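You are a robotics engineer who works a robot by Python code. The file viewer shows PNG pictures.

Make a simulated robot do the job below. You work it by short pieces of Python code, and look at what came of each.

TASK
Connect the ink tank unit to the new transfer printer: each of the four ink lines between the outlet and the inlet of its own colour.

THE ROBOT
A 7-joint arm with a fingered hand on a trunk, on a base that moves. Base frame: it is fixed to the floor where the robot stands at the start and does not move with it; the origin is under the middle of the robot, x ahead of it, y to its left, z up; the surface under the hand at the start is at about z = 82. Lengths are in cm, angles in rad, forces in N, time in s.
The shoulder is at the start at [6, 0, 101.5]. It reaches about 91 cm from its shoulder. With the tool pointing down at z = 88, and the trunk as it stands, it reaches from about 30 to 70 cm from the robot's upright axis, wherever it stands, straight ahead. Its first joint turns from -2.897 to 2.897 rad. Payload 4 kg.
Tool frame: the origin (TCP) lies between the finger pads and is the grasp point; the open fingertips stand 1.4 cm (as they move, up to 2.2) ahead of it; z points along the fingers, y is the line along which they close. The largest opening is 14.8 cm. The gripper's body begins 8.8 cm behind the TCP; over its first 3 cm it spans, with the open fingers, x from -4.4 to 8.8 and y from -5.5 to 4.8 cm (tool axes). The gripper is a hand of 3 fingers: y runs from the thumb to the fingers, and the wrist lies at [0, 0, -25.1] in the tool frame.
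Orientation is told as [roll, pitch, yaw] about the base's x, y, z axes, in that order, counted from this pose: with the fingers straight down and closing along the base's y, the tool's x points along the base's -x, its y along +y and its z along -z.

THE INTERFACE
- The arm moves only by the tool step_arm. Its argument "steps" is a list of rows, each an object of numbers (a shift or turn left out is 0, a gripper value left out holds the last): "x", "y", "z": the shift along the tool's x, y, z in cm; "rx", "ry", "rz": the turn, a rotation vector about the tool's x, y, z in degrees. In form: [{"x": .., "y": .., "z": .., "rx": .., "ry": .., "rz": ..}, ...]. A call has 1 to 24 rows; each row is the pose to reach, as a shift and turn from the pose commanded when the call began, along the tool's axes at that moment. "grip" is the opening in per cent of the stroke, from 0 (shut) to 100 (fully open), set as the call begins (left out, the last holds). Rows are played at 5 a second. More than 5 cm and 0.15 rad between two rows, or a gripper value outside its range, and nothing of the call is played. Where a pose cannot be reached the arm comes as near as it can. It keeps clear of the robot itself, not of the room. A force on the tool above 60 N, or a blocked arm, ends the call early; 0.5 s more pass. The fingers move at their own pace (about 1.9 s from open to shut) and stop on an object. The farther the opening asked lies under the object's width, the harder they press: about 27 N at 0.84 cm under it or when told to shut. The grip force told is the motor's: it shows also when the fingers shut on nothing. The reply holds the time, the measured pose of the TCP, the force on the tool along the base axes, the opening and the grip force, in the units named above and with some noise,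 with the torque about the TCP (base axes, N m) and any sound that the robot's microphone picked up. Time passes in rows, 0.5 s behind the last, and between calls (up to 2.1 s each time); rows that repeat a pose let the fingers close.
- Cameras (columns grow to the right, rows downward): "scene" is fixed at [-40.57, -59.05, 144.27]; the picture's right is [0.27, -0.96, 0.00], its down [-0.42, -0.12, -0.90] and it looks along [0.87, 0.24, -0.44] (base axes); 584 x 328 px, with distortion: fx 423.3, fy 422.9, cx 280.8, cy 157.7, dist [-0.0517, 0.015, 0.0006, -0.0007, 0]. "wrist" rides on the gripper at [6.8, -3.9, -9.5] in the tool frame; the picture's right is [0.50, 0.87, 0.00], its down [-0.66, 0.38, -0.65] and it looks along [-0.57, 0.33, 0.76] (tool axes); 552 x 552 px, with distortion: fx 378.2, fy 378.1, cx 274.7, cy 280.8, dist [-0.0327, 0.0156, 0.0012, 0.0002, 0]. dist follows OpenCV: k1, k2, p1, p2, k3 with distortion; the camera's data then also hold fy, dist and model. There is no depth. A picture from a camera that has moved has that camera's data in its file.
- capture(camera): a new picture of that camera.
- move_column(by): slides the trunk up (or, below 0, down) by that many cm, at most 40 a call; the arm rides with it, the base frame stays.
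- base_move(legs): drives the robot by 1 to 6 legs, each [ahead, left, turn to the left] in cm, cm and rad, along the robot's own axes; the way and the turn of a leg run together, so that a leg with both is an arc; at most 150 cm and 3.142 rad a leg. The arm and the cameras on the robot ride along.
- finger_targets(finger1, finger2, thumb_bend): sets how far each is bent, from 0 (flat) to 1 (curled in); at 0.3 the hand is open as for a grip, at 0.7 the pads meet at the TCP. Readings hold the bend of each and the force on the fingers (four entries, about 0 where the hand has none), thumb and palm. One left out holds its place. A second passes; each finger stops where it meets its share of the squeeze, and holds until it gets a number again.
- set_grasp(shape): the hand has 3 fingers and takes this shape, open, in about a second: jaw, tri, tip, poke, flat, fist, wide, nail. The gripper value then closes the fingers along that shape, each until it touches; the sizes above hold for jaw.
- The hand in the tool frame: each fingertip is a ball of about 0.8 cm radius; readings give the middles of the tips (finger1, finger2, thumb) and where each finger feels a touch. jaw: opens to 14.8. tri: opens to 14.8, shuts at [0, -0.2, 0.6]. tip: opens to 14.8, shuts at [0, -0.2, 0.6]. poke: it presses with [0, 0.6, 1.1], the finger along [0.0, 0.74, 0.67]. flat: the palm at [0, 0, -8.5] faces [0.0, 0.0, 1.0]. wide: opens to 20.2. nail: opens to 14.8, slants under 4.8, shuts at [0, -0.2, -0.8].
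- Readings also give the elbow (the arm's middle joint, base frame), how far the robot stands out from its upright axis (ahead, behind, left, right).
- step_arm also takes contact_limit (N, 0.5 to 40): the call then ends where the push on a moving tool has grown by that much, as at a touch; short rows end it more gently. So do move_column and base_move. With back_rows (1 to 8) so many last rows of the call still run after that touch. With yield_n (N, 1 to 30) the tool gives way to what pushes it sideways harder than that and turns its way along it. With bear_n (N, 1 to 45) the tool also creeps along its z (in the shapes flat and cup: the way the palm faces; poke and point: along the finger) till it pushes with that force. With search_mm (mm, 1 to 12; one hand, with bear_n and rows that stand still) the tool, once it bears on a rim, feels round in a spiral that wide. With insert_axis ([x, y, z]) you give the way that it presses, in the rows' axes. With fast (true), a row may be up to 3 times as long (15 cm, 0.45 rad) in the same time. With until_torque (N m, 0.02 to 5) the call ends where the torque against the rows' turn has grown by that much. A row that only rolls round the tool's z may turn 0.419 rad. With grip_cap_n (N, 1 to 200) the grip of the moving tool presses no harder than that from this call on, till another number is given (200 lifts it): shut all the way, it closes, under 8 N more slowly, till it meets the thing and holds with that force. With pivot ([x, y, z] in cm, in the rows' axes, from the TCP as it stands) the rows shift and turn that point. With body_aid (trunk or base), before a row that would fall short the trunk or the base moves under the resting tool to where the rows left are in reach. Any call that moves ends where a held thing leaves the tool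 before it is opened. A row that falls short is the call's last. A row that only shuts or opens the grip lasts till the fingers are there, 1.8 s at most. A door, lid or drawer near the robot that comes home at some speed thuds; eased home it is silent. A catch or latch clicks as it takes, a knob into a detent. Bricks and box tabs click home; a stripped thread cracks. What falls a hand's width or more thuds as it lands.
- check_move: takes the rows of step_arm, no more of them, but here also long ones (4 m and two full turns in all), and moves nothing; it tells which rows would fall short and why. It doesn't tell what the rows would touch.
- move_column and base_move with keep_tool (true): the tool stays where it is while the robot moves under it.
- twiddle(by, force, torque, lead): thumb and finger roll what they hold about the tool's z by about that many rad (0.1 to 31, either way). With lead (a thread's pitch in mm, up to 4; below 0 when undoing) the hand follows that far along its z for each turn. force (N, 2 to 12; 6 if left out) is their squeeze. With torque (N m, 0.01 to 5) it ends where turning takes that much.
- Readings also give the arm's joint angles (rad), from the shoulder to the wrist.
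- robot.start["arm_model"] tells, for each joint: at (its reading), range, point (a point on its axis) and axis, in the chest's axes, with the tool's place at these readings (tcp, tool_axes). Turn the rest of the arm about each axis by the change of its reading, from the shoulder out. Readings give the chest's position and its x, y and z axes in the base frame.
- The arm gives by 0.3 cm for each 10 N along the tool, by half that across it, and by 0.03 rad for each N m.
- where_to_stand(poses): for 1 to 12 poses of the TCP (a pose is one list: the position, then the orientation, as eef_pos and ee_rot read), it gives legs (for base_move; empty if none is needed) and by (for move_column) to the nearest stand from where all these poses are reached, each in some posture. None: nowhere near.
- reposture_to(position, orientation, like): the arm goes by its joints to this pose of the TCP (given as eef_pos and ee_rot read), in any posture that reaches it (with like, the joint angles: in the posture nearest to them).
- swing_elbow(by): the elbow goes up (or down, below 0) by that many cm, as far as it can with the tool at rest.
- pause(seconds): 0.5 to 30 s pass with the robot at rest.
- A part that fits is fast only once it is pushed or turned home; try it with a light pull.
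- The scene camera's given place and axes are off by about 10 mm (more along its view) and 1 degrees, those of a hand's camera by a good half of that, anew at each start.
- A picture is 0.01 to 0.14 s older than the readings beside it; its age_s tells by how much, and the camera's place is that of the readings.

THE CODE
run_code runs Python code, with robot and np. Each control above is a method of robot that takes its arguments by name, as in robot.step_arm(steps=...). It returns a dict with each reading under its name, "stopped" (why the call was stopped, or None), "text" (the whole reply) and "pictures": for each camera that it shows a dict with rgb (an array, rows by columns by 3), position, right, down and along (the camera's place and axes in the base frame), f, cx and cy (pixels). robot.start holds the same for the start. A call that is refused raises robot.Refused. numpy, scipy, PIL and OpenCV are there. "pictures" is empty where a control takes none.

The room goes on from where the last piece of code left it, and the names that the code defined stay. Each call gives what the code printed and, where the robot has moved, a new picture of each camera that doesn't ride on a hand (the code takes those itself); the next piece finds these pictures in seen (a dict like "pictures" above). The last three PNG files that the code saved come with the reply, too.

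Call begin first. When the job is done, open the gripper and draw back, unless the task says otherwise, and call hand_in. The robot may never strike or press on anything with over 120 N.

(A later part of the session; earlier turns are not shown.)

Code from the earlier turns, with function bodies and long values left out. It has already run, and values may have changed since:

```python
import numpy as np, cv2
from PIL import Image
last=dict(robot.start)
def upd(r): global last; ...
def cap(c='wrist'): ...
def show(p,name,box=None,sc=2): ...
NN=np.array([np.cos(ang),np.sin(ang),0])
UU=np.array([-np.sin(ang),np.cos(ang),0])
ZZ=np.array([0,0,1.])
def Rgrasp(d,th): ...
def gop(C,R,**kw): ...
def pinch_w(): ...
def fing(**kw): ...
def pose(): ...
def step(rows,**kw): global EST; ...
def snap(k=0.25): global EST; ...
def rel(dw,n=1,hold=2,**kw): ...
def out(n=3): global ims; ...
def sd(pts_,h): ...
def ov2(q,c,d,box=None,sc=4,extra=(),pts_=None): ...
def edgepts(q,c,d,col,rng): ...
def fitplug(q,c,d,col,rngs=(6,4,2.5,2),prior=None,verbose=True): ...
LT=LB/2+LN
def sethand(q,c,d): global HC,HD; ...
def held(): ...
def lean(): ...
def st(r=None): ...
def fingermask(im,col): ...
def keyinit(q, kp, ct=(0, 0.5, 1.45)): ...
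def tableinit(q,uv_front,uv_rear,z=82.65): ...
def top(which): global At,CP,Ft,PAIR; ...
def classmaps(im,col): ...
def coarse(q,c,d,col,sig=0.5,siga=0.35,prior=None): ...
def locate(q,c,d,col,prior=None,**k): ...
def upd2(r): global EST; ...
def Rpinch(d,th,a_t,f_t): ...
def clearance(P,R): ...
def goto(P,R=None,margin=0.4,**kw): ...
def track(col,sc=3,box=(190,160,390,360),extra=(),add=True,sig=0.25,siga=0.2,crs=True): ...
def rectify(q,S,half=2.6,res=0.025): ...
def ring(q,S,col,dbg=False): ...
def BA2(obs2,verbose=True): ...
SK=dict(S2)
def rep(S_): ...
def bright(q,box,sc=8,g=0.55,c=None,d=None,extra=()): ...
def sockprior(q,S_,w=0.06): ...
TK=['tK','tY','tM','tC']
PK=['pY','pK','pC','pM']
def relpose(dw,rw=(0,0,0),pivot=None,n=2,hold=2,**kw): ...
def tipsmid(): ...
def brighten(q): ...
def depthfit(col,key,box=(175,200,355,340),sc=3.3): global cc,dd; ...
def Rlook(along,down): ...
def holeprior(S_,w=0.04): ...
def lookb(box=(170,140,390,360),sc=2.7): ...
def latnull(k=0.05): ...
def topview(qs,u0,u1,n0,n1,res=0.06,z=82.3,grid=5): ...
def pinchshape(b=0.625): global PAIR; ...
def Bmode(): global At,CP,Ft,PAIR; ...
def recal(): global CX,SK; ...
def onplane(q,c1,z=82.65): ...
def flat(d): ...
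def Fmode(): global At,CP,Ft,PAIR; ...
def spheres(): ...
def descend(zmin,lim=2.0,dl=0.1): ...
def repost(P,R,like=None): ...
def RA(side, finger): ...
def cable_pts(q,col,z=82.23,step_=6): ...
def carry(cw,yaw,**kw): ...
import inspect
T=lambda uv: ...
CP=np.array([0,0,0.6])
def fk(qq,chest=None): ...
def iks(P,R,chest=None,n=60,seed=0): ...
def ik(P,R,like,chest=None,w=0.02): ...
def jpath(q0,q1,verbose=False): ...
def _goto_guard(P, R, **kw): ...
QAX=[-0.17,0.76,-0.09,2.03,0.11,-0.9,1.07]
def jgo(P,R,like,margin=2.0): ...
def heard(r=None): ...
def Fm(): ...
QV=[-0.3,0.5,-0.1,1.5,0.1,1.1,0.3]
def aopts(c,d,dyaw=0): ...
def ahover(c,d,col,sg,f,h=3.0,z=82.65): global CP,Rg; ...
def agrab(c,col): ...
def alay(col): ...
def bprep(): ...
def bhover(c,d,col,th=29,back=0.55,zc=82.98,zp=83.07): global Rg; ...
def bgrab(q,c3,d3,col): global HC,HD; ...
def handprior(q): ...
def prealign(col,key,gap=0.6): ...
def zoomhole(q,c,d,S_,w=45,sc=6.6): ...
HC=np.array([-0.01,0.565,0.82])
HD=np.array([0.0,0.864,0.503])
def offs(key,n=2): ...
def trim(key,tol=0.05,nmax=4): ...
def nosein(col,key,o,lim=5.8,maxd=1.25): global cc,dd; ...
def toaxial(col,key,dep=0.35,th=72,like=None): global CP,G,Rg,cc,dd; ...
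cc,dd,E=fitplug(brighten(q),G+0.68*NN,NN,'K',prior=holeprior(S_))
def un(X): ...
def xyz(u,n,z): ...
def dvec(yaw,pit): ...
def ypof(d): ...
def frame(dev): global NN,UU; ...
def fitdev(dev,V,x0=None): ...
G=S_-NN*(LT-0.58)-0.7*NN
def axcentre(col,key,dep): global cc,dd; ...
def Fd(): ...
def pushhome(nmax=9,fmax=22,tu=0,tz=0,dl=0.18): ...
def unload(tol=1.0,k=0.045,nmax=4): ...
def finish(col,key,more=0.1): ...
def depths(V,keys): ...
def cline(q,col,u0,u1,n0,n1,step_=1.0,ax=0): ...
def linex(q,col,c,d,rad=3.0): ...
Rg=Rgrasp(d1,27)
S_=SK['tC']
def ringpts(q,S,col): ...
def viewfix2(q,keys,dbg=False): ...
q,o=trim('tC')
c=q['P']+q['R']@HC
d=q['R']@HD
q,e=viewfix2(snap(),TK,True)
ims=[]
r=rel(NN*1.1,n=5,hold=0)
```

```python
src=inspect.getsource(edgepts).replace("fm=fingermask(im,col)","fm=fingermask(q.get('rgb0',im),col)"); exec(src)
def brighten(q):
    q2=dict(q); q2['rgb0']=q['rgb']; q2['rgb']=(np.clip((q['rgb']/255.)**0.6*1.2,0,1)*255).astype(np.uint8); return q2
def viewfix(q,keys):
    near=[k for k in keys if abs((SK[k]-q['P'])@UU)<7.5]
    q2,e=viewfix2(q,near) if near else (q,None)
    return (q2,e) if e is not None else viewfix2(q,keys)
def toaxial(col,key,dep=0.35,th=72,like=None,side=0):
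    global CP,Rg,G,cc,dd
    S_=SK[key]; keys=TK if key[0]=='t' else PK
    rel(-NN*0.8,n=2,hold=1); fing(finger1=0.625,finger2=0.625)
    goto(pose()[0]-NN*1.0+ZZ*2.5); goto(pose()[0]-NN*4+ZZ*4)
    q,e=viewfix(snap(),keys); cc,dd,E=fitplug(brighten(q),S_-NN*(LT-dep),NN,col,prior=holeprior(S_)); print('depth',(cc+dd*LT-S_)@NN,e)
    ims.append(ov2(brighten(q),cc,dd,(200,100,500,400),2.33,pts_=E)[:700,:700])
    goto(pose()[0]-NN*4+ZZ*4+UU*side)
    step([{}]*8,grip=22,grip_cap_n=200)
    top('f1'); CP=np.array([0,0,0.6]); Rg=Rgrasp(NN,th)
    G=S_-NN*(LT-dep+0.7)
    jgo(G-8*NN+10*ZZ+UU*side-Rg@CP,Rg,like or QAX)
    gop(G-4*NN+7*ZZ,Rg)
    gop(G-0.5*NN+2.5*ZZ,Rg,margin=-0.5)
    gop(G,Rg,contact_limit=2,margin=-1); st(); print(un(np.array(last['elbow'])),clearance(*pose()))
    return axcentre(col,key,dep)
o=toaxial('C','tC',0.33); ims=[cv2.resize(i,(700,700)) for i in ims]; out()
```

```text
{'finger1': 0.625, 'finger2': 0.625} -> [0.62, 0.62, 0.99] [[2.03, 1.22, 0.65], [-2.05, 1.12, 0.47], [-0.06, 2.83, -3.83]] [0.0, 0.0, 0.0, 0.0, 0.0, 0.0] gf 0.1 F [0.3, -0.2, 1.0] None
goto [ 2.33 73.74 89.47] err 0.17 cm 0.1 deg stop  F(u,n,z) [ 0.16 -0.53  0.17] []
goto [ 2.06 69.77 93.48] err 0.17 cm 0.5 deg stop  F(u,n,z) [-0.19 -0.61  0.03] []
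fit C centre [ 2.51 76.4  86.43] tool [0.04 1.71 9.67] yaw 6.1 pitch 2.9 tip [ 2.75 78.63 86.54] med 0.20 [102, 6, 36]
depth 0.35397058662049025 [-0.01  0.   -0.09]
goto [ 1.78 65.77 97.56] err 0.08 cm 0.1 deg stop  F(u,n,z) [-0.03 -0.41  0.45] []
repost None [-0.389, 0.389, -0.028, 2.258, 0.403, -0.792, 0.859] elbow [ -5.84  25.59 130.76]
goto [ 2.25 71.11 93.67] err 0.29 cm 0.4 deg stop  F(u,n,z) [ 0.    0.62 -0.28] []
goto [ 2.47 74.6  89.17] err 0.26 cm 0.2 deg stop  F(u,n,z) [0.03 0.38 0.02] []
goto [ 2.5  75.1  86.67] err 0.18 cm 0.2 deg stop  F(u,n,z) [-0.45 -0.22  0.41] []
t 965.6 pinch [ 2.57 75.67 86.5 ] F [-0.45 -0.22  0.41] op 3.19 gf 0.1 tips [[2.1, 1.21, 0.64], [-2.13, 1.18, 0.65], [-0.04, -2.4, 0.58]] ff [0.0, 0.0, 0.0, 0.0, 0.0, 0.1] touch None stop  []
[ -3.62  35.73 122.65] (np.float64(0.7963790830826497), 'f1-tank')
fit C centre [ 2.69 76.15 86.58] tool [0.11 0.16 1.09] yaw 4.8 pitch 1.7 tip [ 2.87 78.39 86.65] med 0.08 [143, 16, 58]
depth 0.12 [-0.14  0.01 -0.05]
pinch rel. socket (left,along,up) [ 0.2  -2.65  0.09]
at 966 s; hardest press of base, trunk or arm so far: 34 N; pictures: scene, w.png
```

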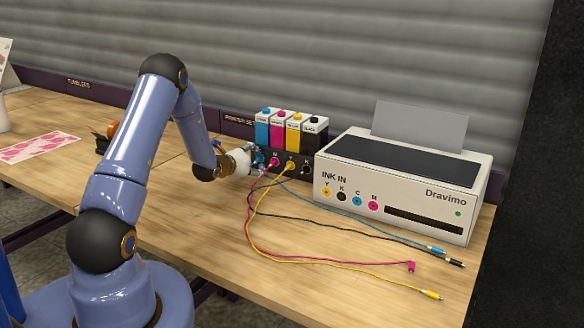

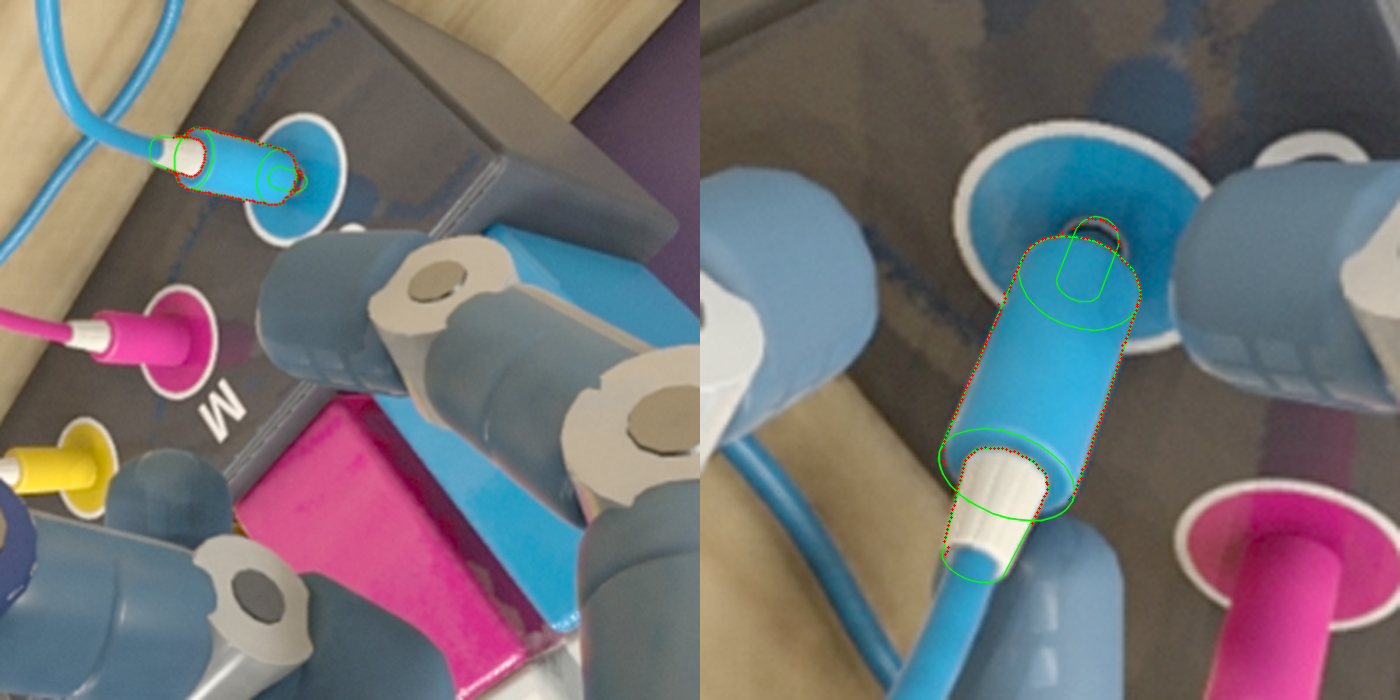

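```python
rel(-UU*0.16-ZZ*0.05)
o=axcentre('C','tC',0.2)
if abs(o@UU)>0.1 or abs(o[2]-0.04)>0.1: rel(-UU*(o@UU)*0.7-ZZ*(o[2]-0.04)*0.7); o=axcentre('C','tC',0.2)
step([{}]*10,grip=0,grip_cap_n=20); st()
ok=pushhome(nmax=11,tu=0.5,tz=2.5); print(ok)
if not ok: unload()
lookb((180,150,380,350),3.5); out()
```

```text
fit C centre [ 2.58 76.28 86.5 ] tool [0.21 0.07 1.23] yaw 5.1 pitch 2.0 tip [ 2.78 78.52 86.57] med 0.24 [149, 15, 56]
depth 0.25 [-0.07  0.   -0.01]
pinch rel. socket (left,along,up) [-0.04 -2.67 -0.  ]
t 969.8 pinch [ 2.45 75.65 86.48] F [0.11 0.26 0.78] op 0.6 gf 13.5 tips [[1.04, 0.61, 0.62], [-1.0, 0.7, 0.61], [-0.05, -1.04, 0.65]] ff [14.4, 13.8, 0.1, 0.1, 14.0, 0.1] touch [[0.59, 0.37, 0.78], [-0.55, 0.53, 0.47], [0.01, -0.57, 0.51]] stop  []
0 n 75.17 F [ 0.15 -2.44  1.43] ff [20.0, 19.1, 0.1, 0.0, 20.4, 0.0] [] 
1 n 75.21 F [ 0.67 -6.27  1.19] ff [20.2, 19.3, 0.1, 0.0, 21.2, 0.0] [] 
2 n 75.22 F [ 0.21 -8.87  1.82] ff [21.7, 19.9, 0.1, 0.1, 21.4, 0.1] [] 
3 n 75.27 F [  0.92 -10.43   1.76] ff [21.3, 19.9, 0.1, 0.0, 22.0, 0.0] [] 
4 n 75.65 F [ 1.16 -9.16  2.47] ff [22.6, 19.6, 0.0, 0.0, 22.1, 0.1] [] 
5 n 75.78 F [  1.19 -10.15   3.22] ff [22.6, 19.7, 0.1, 0.1, 22.2, 0.0] ['heard: snap'] 
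True
at 975 s; hardest press of base, trunk or arm so far: 34 N; pictures: scene, w.png
```

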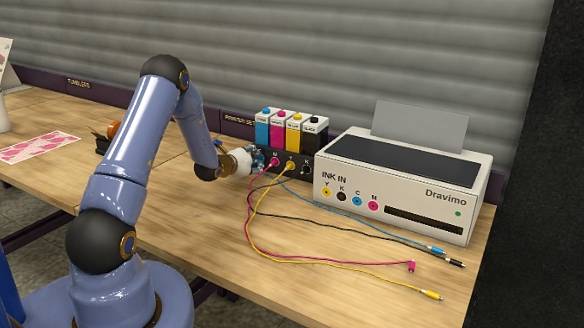

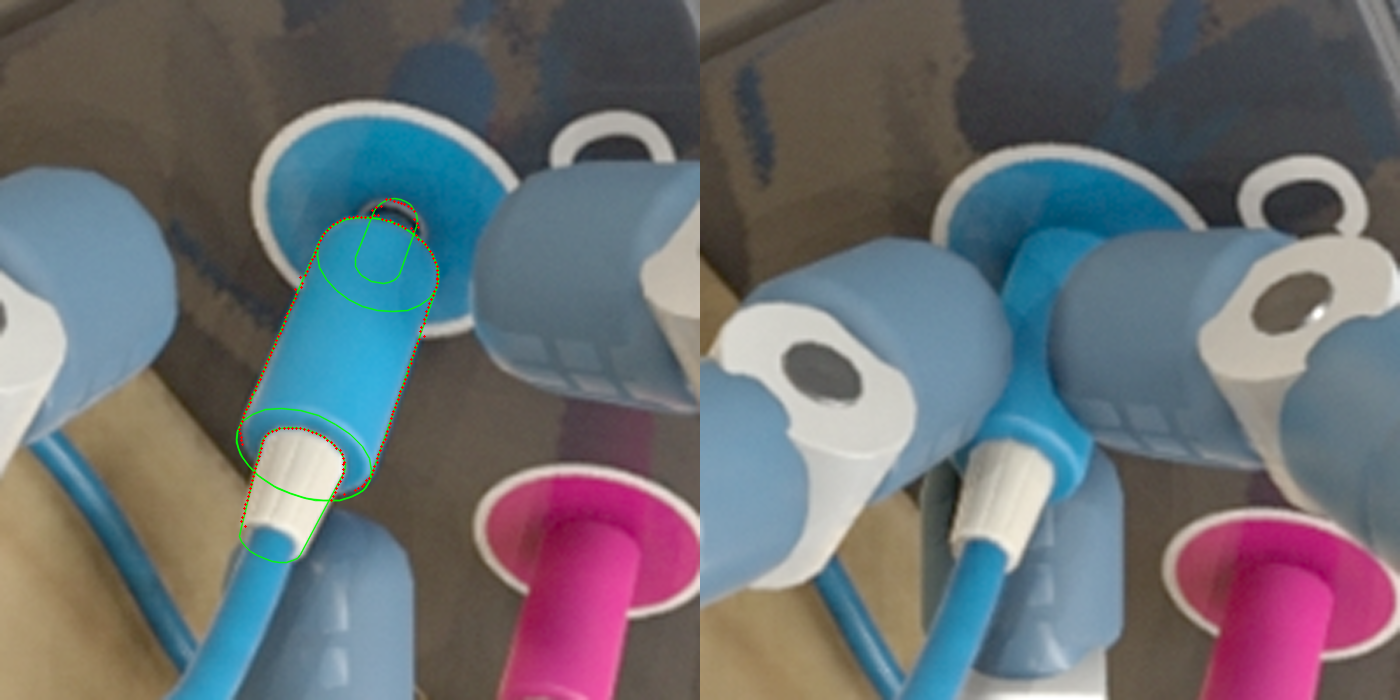

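```python
finish('C','tC')
goto(pose()[0]-2*NN+0.5*ZZ,margin=-1); goto(pose()[0]-5*NN+5*ZZ-1*UU); V=[snap()]
goto(pose()[0]-6*UU-1*NN); V.append(snap())
goto(pose()[0]-6*UU); V.append(snap())
fitdev('t',V)
out(); depths(V[:2],['tC','tM']); depths(V[2:],['tY','tK']); out()
Image.fromarray(np.hstack([brighten(v)['rgb'] for v in V])).save('full.png')
```

```text
more [  1.98 -12.61   3.18] []
   unloaded [ 0.09 -0.77 -0.51]
pull [ 0.    2.71 -0.08] []
pull [0.28 4.88 0.39] []
   unloaded [-0.3   0.63  0.31]
fit C centre [ 2.63 76.88 86.58] tool [0.25 0.1  1.14] yaw 2.9 pitch -1.8 tip [ 2.74 79.12 86.51] med 0.19 [144, 6, 60]
depth 0.84 [ 0.02 -0.    0.01]
goto [ 2.41 73.71 87.18] err 0.24 cm 0.0 deg stop  F(u,n,z) [-0.32 -0.44  0.49] []
goto [ 1.14 68.78 92.15] err 0.45 cm 0.2 deg stop  F(u,n,z) [-0.5  -1.01  0.25] []
goto [-5.04 67.79 91.96] err 0.29 cm 0.2 deg stop  F(u,n,z) [-0.23 -0.12  0.16] []
goto [-10.97  68.34  92.01] err 0.29 cm 0.1 deg stop  F(u,n,z) [-0.18 -0.09  0.65] []
[(0, 'tK', 1.37, 0.85), (0, 'tY', 1.37, 0.86), (0, 'tM', 1.39, 0.85), (0, 'tC', 1.39, 0.85), (1, 'tK', 1.38, 0.86), (1, 'tY', 1.38, 0.86), (1, 'tM', 1.4, 0.86), (1, 'tC', 1.4, 0.85), (2, 'tK', 1.39, 0.85), (2, 'tY', 1.39, 0.86), (2, 'tM', 1.4, 0.67)]
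dev [-13.77  79.23] psi 3.63 sd [0.05 0.05] 0.1536297161713559 rms 0.4361015070065068
tK [-13.77  79.23  86.49] moved [-0.31  1.1   0.  ]
tY [-8.28 78.88 86.49] moved [-0.33  0.76  0.  ]
tM [-2.79 78.53 86.49] moved [-0.34  0.42  0.  ]
tC [ 2.7  78.18 86.49] moved [-0.35  0.07  0.  ]
tC depth 0.90 [ 3.38 -2.03] [ 0.03 -0.    0.01]
tM depth 0.84 [1.24 0.86] [ 0.03 -0.    0.01]
tC depth 0.94 [ 3.93 -1.48] [-0.05  0.   -0.01]
tM depth 0.86 [2.53 1.16] [-0.05  0.   -0.01]
tY depth 0.88 [2.44 0.83] [ 0.03 -0.   -0.16]
tK depth 0.91 [ 1.09 -1.18] [ 0.03 -0.   -0.16]
at 986 s; hardest press of base, trunk or arm so far: 34 N; pictures: scene, w.png, full.png
```

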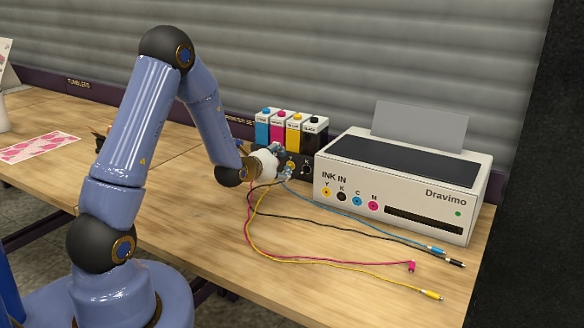

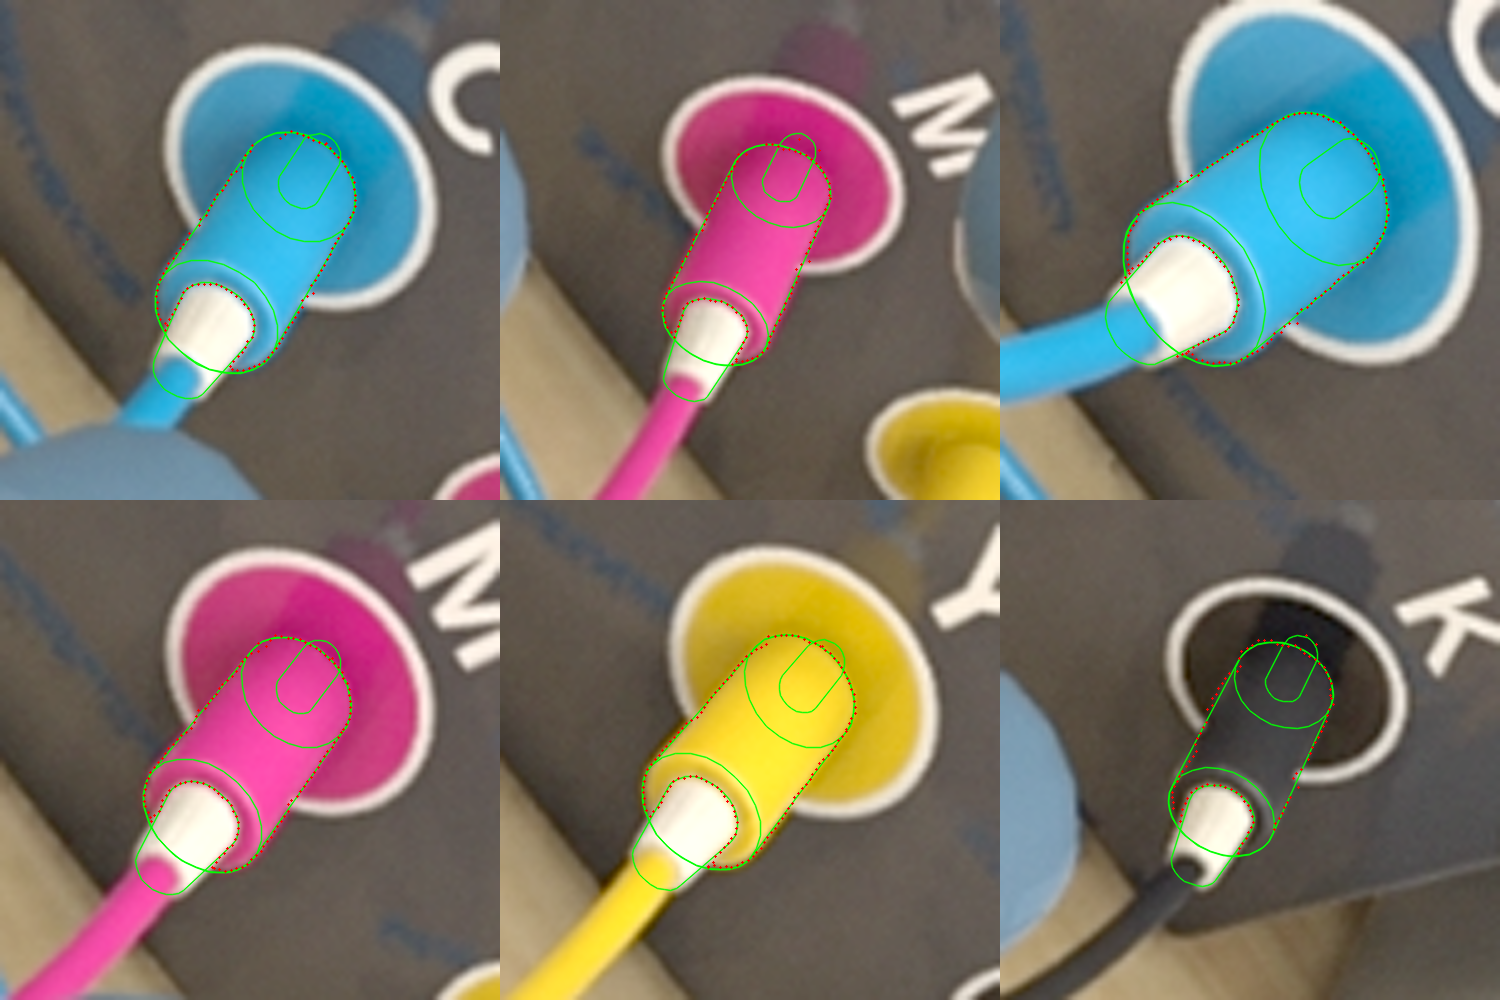

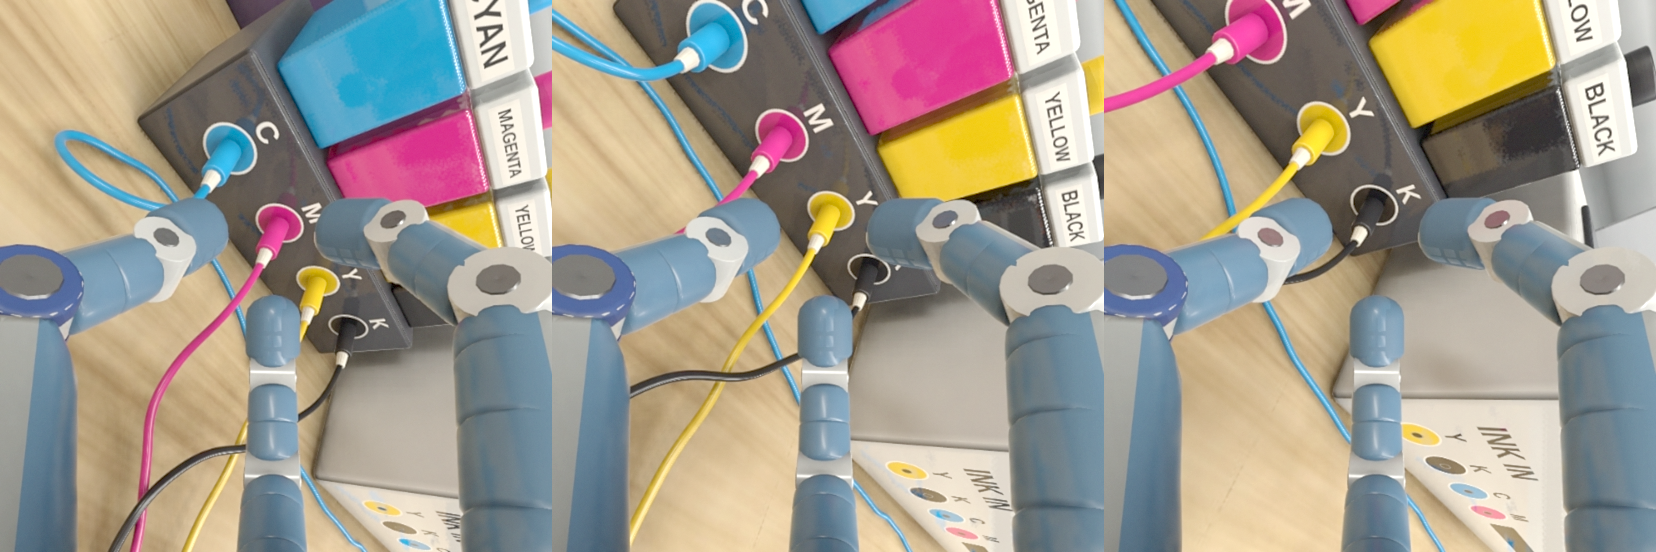

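```python
frame('none')
goto(pose()[0]-5*NN+8*ZZ+3*UU)
Bmode(); Rv=Rgrasp(NN,0)
jgo(xyz(-10,54,102),Rv,QV)
r=robot.base_move(legs=[[-0.3,-18,0]]); upd2(r); print(r['text'])
print(un(np.array([*r['robot x, y, heading'][:2],0])),un(pose()[0]))
```

```text
goto [ -7.97  63.34 100.19] err 0.12 cm 0.1 deg stop  F(u,n,z) [-0.04 -0.48  0.21] []
repost None [-0.18, 0.23, -0.162, 1.648, 0.038, 1.267, 0.01] elbow [-10.33  22.18 133.14]
time_s: 991.7
eef_pos: [44.07, -41.24, 101.94]
ee_rot: [0.002, 0.0, -1.847]
ft_force: [0.1, -0.1, 0.2]
torque: [0.02, 0.0, -0.01]
opening: 3.44
gripper_force: 0.0
shape: tip
bend: [0.61, 0.62, 0.61]
finger forces: [0.1, 0.1, 0.1, 0.0, 0.0, 0.1]
fingertips: [[2.11, 1.31, 0.56], [-2.06, 1.16, 0.52], [-0.03, -2.56, 0.59]]
joint angles: [-0.178, 0.23, -0.162, 1.648, 0.038, 1.265, 0.01]
elbow: [13.49, -33.09, 133.42]
trunk travel left (down, up): [-44.8, 14.2]
robot x, y, heading: [-3.79, -29.54, -0.276]
stands out: [54.0, 33.3, 32.0, 28.7]
chest position: [-3.73, -29.73, 101.32]
chest axes: [[0.9623, -0.272, -0.0002], [0.272, 0.9623, -0.0008], [0.0004, 0.0007, 1.0]]
hardest press of base, trunk or arm so far: 34 N
stops so far: 1
[-29.42   4.6    0.  ] [-27.31  53.83 101.94]
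at 992 s; hardest press of base, trunk or arm so far: 34 N; pictures: scene
```

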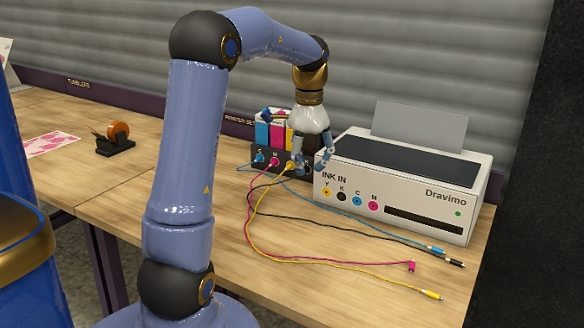

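```python
V=[snap()]
goto(xyz(-40,55,100)); V.append(snap())
goto(xyz(-54,54,100)); V.append(snap())
goto(xyz(-54,44,100)); V.append(snap())
def mosaic(V,u0,u1,n0,n1,res,z=82.3):
    # median of the views, fingers masked out
    L=[]
    for q in V:
        q2=dict(q); im=q['rgb'].copy(); h=cv2.cvtColor(im,cv2.COLOR_RGB2HSV).astype(int)
        m=np.zeros((552,552),np.uint8)
        cv2.fillPoly(m,[np.array([[0,235],[135,205],[195,190],[240,205],[240,270],[170,310],[95,345],[90,552],[0,552]]),np.array([[305,205],[370,188],[430,198],[445,225],[552,240],[552,552],[435,552],[440,335],[370,285],[305,265]]),np.array([[238,300],[272,285],[308,300],[318,552],[228,552]])],1)
        im[m>0]=0; q2['rgb']=im; L.append(topview([q2],u0,u1,n0,n1,res,z,grid=1000).astype(np.float32))
    out_=np.zeros_like(L[0])
    for l in L[::-1]:
        ok=cv2.erode((l.sum(2)>12).astype(np.uint8),np.ones((3,3),np.uint8))>0; out_[ok]=l[ok]
    out_=(np.clip((out_/255.)**0.75*1.1,0,1)*255).astype(np.uint8)
    for u in range(int(np.ceil(u0/5))*5,int(u1)+1,5):
        for n in range(int(np.ceil(n0/5))*5,int(n1)+1,5):
            p_=(int((u1-u)/res),int((n1-n)/res)); cv2.drawMarker(out_,p_,(255,255,255),cv2.MARKER_CROSS,7,1)
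            if u%10==0 and n%10==0: cv2.putText(out_,'%d,%d'%(u,n),(p_[0]+4,p_[1]-4),0,0.45,(255,255,255),1,cv2.LINE_AA)
    return out_
Image.fromarray(mosaic([V[2],V[3],V[1],V[0]],-70,-10,35,73,0.04)).save('w.png')
Image.fromarray(np.vstack([np.hstack([v['rgb'] for v in V[:2]]),np.hstack([v['rgb'] for v in V[2:]])])).save('full.png')
```

```text
goto [-40.  55. 100.] err 0.15 cm 0.2 deg stop  F(u,n,z) [-0.45  0.14 -0.09] []
goto [-54.  54. 100.] err 0.20 cm 0.2 deg stop  F(u,n,z) [-0.2  -0.4  -0.01] []
goto [-54.  44. 100.] err 0.26 cm 0.1 deg stop  F(u,n,z) [ 0.23 -0.87 -0.35] []
at 996 s; hardest press of base, trunk or arm so far: 34 N; pictures: scene, w.png, full.png
```

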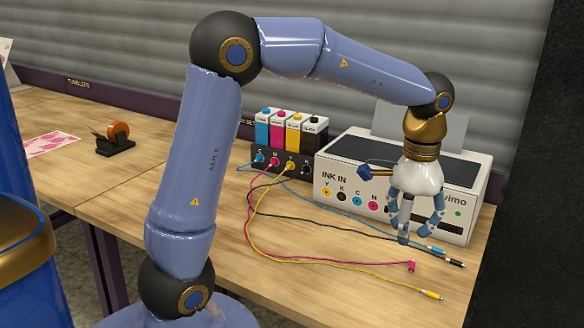

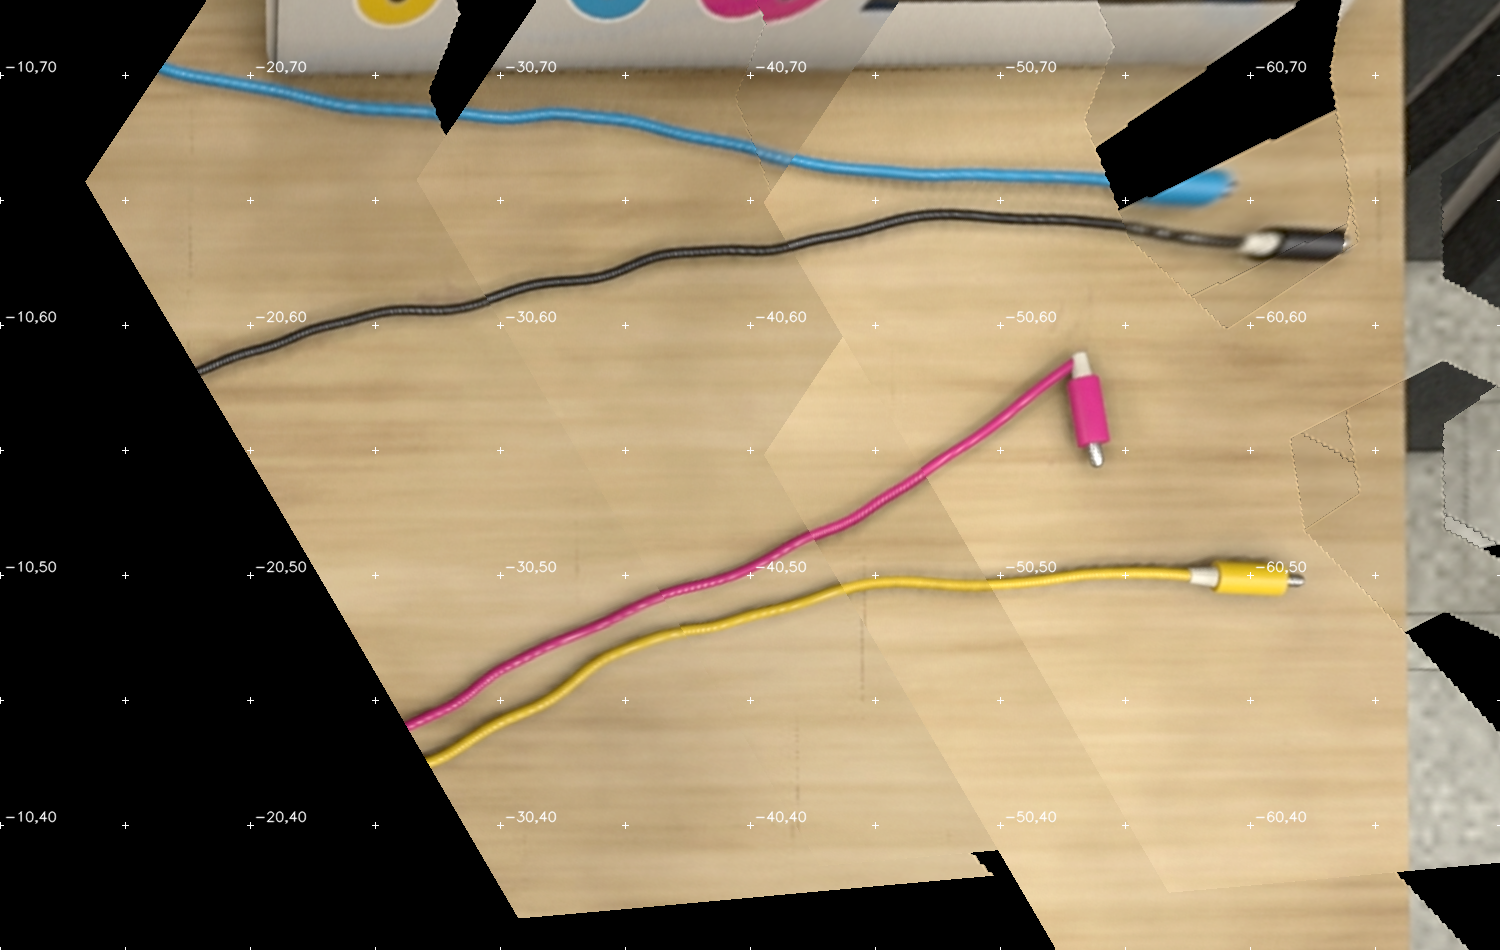

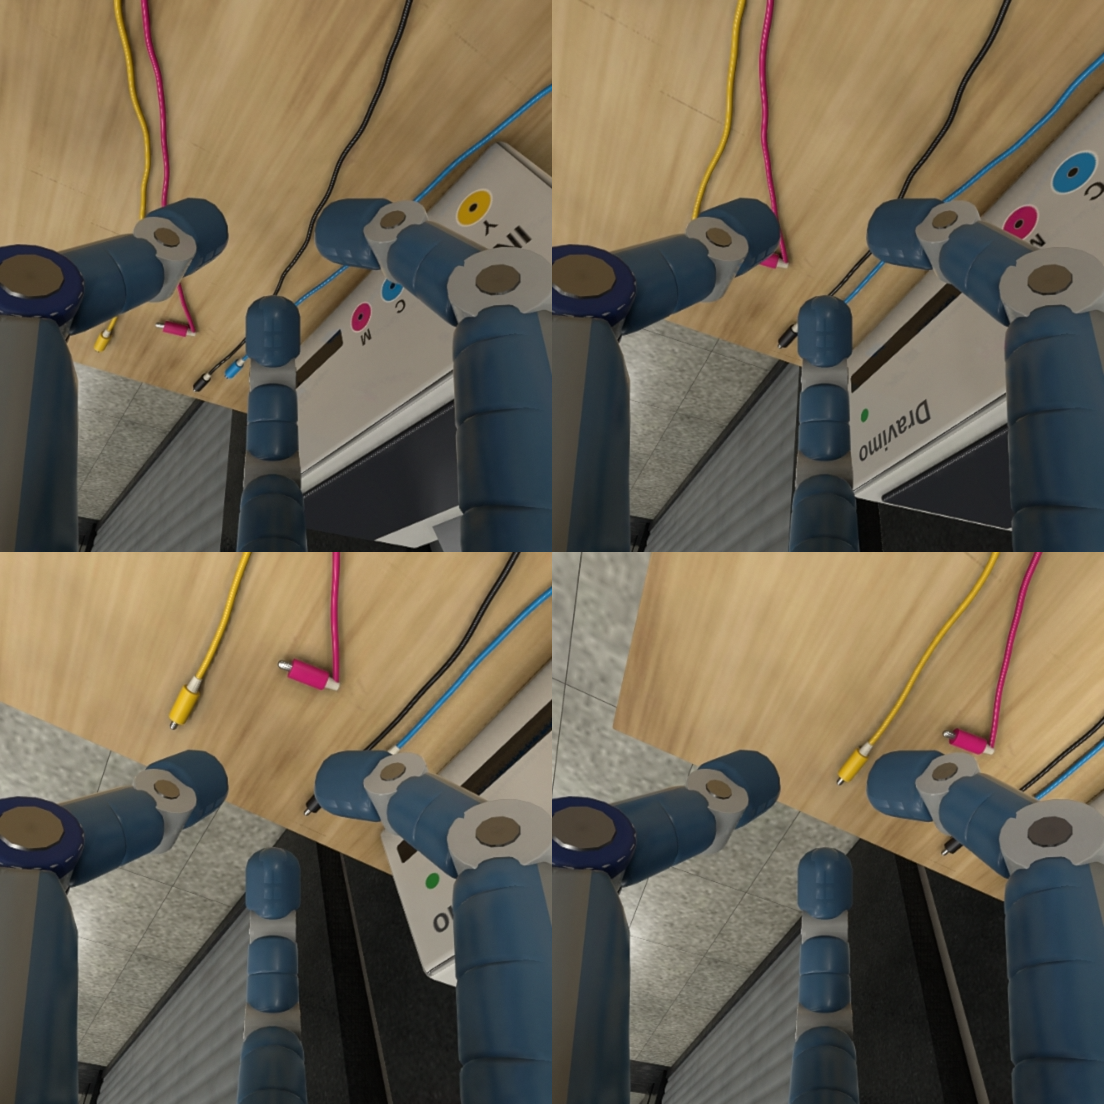

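```python
upd(robot.set_grasp(shape='nail')); step([{}]*8,grip=17,grip_cap_n=200)
c0=xyz(-60,49.9,82.65); d0=dvec(np.radians(-92),0)
aopts(c0,d0)
gop(xyz(-59,49,90),RA(np.cross(ZZ,d0),'f1'))
q,c1,d1=ahover(c0,d0,'Y',1,'f1',3.5)
q,c1,d1=ahover(c1,d1,'Y',1,'f1',1.6)
out(); print(last['joint angles'])
```

```text
1 f1 q [ 0.32  0.69 -0.49  1.68  0.41  0.87  0.11] e 0.000 clear 6.6 palm-table cam at [-53.35  53.57  91.35]
1 f2 q [ 0.66  0.64 -0.01  1.68  0.01  0.82 -1.69] e 0.000 clear 6.6 palm-table cam at [-59.69  41.57  91.35]
1 th q [ 1.46  1.14  1.31  1.68 -1.15  1.29 -3.  ] e 0.000 clear 6.6 palm-table cam at [-66.91  53.06  91.35]
-1 f1 q [ 0.83  0.67  0.23  1.64 -0.19  0.85 -2.57] e 0.000 clear 6.6 palm-table cam at [-66.65  46.23  91.35]
-1 f2 q [ 0.17  0.78 -0.7   1.64  0.59  0.95  1.04] e 0.000 clear 6.6 palm-table cam at [-60.31  58.23  91.35]
-1 th q [ 0.48  0.67 -0.26  1.64  0.21  0.85 -0.78] e 0.000 clear 6.6 palm-table cam at [-53.09  46.74  91.35]
goto [-58.38  48.67  90.6 ] err 0.17 cm 0.2 deg stop  F(u,n,z) [-0.3  -0.18 -0.05] []
goto [-59.98  49.4   85.35] err 0.18 cm 0.2 deg stop  F(u,n,z) [-0.73  0.53 -0.47] []
fit Y centre [-59.81  49.82  82.59] tool [0.46 0.07 2.72] yaw -93.8 pitch -3.9 tip [-62.05  49.67  82.43] med 0.12 [135, 5, 59]
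on plane [-59.77  49.84  82.65]
goto [-59.74  49.34  83.45] err 0.20 cm 0.2 deg stop  F(u,n,z) [-0.25  0.2  -0.86] []
fit Y centre [-59.72  49.87  82.63] tool [0.46 0.2  0.87] yaw -93.0 pitch -1.3 tip [-61.97  49.75  82.58] med 0.05 [112, 8, 78]
on plane [-59.71  49.88  82.65]
[0.351, 0.648, -0.44, 1.674, 0.335, 0.894, 0.194]
at 1007 s; hardest press of base, trunk or arm so far: 34 N; pictures: scene, w.png
```

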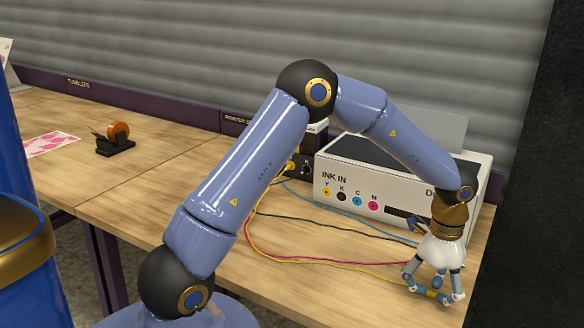

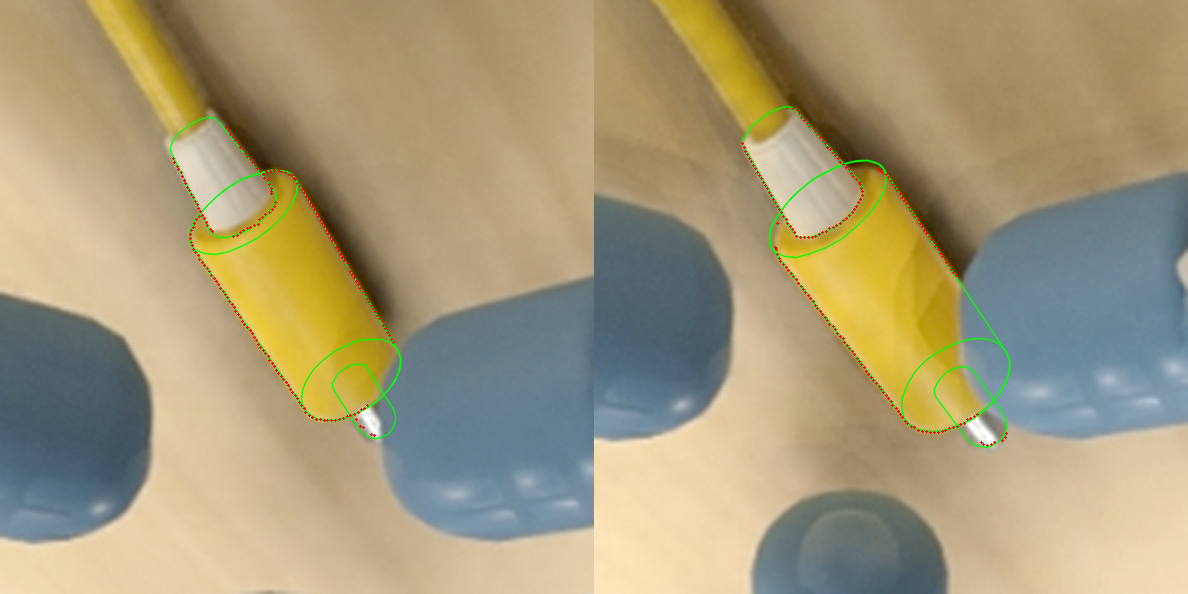

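```python
agrab(c1+0.05*d1,'Y')
q=snap(); c,d,E=locate(q,pinch_w(),d1,'Y'); sethand(q,c,d); ims.append(ov2(brighten(q),c,d,(170,140,390,360),3.4,pts_=E)[:740,:740])
carry(xyz(-58.5,45,86),np.radians(-100))
carry(xyz(-54,40,86),np.radians(-85)); st()
carry(xyz(-49,41,85.5),np.radians(-50))
carry(xyz(-46,47,85.5),np.radians(-20))
carry(xyz(-45.3,51.5,85),np.radians(-15)); st()
q=snap(); c,d,E=locate(q,*held(),'Y'); sethand(q,c,d)
ims.append(topview([q],-54,-36,44,62,res=0.024,z=82.23,grid=1)[:740,:740]); out()
print(cline(q,'M',-52,-38,48,59))
```

```text
goto [-59.73  49.37  82.6 ] err 0.07 cm 0.2 deg stop  F(u,n,z) [-0.39 -0.23 -0.51] []
touch True [-59.77  49.97  82.74]
t 1011.4 pinch [-59.8   49.85  82.7 ] F [0.25 0.05 2.26] op 1.65 gf 5.6 tips [[1.31, 0.82, -0.78], [-1.22, 0.67, -0.99], [0.01, -1.46, -0.9]] ff [7.0, 1.6, 0.0, 0.0, 5.2, 0.1] touch [[1.05, 0.56, -0.68], [-0.82, 0.88, -0.82], [0.27, -1.25, -0.7]] stop  []
t 1012.5 pinch [-59.81  49.87  84.29] F [ 0.16 -0.33 -0.23] op 1.59 gf 5.9 tips [[1.39, 0.7, -0.98], [-1.1, 0.62, -1.02], [0.01, -1.46, -0.9]] ff [5.3, 1.3, 0.0, 0.0, 4.4, 0.0] touch [[0.93, 0.44, -0.89], [-0.83, 0.92, -1.02], [0.38, -1.15, -0.93]] stop  []
fit Y centre [-59.99  49.62  84.03] tool [ 0.13  0.32 -0.55] yaw -93.8 pitch 2.9 tip [-62.23  49.47  84.14] med 0.18 [81, 17, 43]
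goto [-58.25  44.77  85.45] err 0.09 cm 0.6 deg stop  F(u,n,z) [ 0.38 -0.39 -0.25] []
goto [-53.81  39.72  85.45] err 0.19 cm 0.5 deg stop  F(u,n,z) [-0.07 -0.55 -0.35] []
t 1014.7 pinch [-53.75  40.23  86.16] F [-0.07 -0.55 -0.35] op 1.63 gf 6.0 tips [[1.39, 0.7, -0.98], [-1.24, 0.66, -0.92], [0.01, -1.46, -0.9]] ff [5.3, 1.1, 0.0, 0.0, 4.4, 0.0] touch [[0.91, 0.41, -0.9], [-0.77, 0.93, -0.89], [0.39, -1.11, -0.88]] stop  []
goto [-49.01  40.66  84.95] err 0.12 cm 0.3 deg stop  F(u,n,z) [ 0.33  0.14 -0.29] []
goto [-46.18  46.71  84.95] err 0.22 cm 0.1 deg stop  F(u,n,z) [-0.24  0.38  0.47] []
goto [-45.5   51.23  84.45] err 0.09 cm 0.4 deg stop  F(u,n,z) [-0.13  0.61 -0.68] []
t 1020.4 pinch [-45.03  51.36  85.26] F [-0.13  0.61 -0.68] op 1.67 gf 6.1 tips [[1.39, 0.7, -0.98], [-1.18, 0.67, -0.86], [0.01, -1.46, -0.9]] ff [5.2, 1.3, 0.1, 0.0, 4.3, 0.1] touch [[0.85, 0.38, -0.89], [-0.82, 0.98, -0.87], [0.42, -1.13, -0.87]] stop  []
fit Y centre [-45.29  51.48  85.05] tool [ 0.12  0.32 -0.57] yaw -17.0 pitch 2.1 tip [-45.95  53.63  85.13] med 0.24 [73, 22, 56]
[[-43.28  51.96]
 [-42.51  51.67]
 [-41.47  51.14]
 [-40.56  50.61]
 [-39.63  50.17]
 [-38.31  49.73]]
at 1020 s; hardest press of base, trunk or arm so far: 34 N; pictures: scene, w.png
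```

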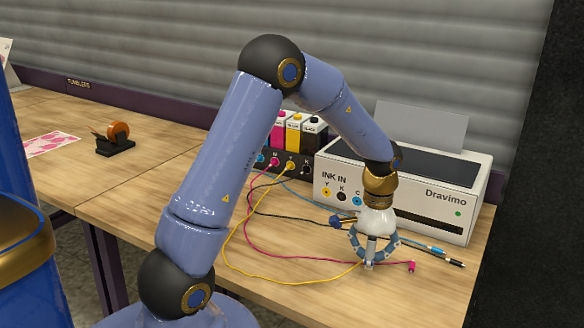

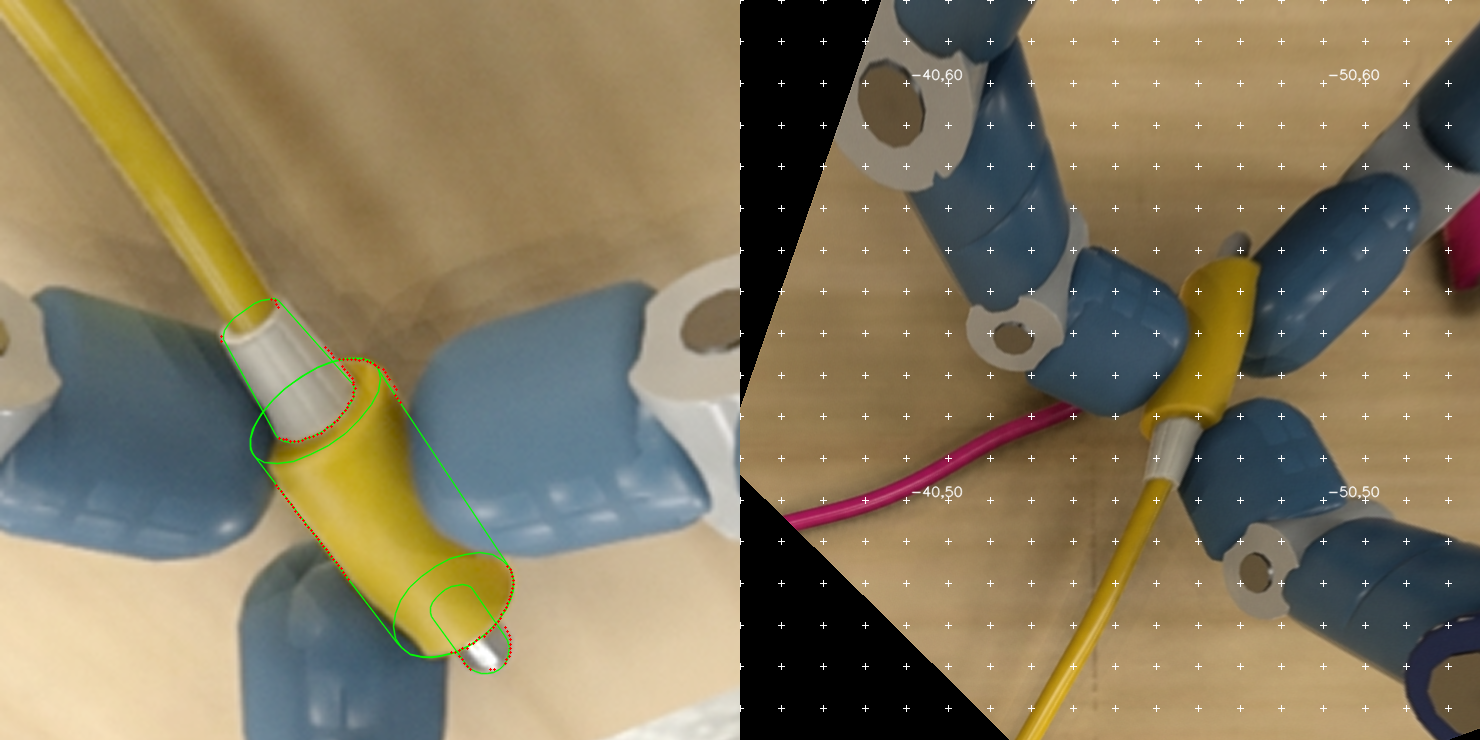

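```python
carry(xyz(-45.7,53.2,84.2),np.radians(-14))
q,c1,d1=alay('Y'); x=linex(q,'M',c1,d1); out()
show(cap('scene'),'sc.png',(180,150,480,328),4)
```

```text
goto [-45.91  52.93  83.63] err 0.18 cm 0.3 deg stop  F(u,n,z) [-0.06  0.23 -0.01] []
touch True [-45.58  53.18  83.01] [-45.86  53.35  82.78]
fit Y centre [-46.06  53.51  82.91] tool [-0.26  0.43  1.22] yaw -24.1 pitch 4.7 tip [-46.98  55.55  83.1 ] med 0.20 [160, 20, 70]
on plane [-46.03  53.47  82.98]
line: ahead of centre 0.65, slope -1.48, n=38 left 29
at 1028 s; hardest press of base, trunk or arm so far: 34 N; pictures: scene, w.png, sc.png
```

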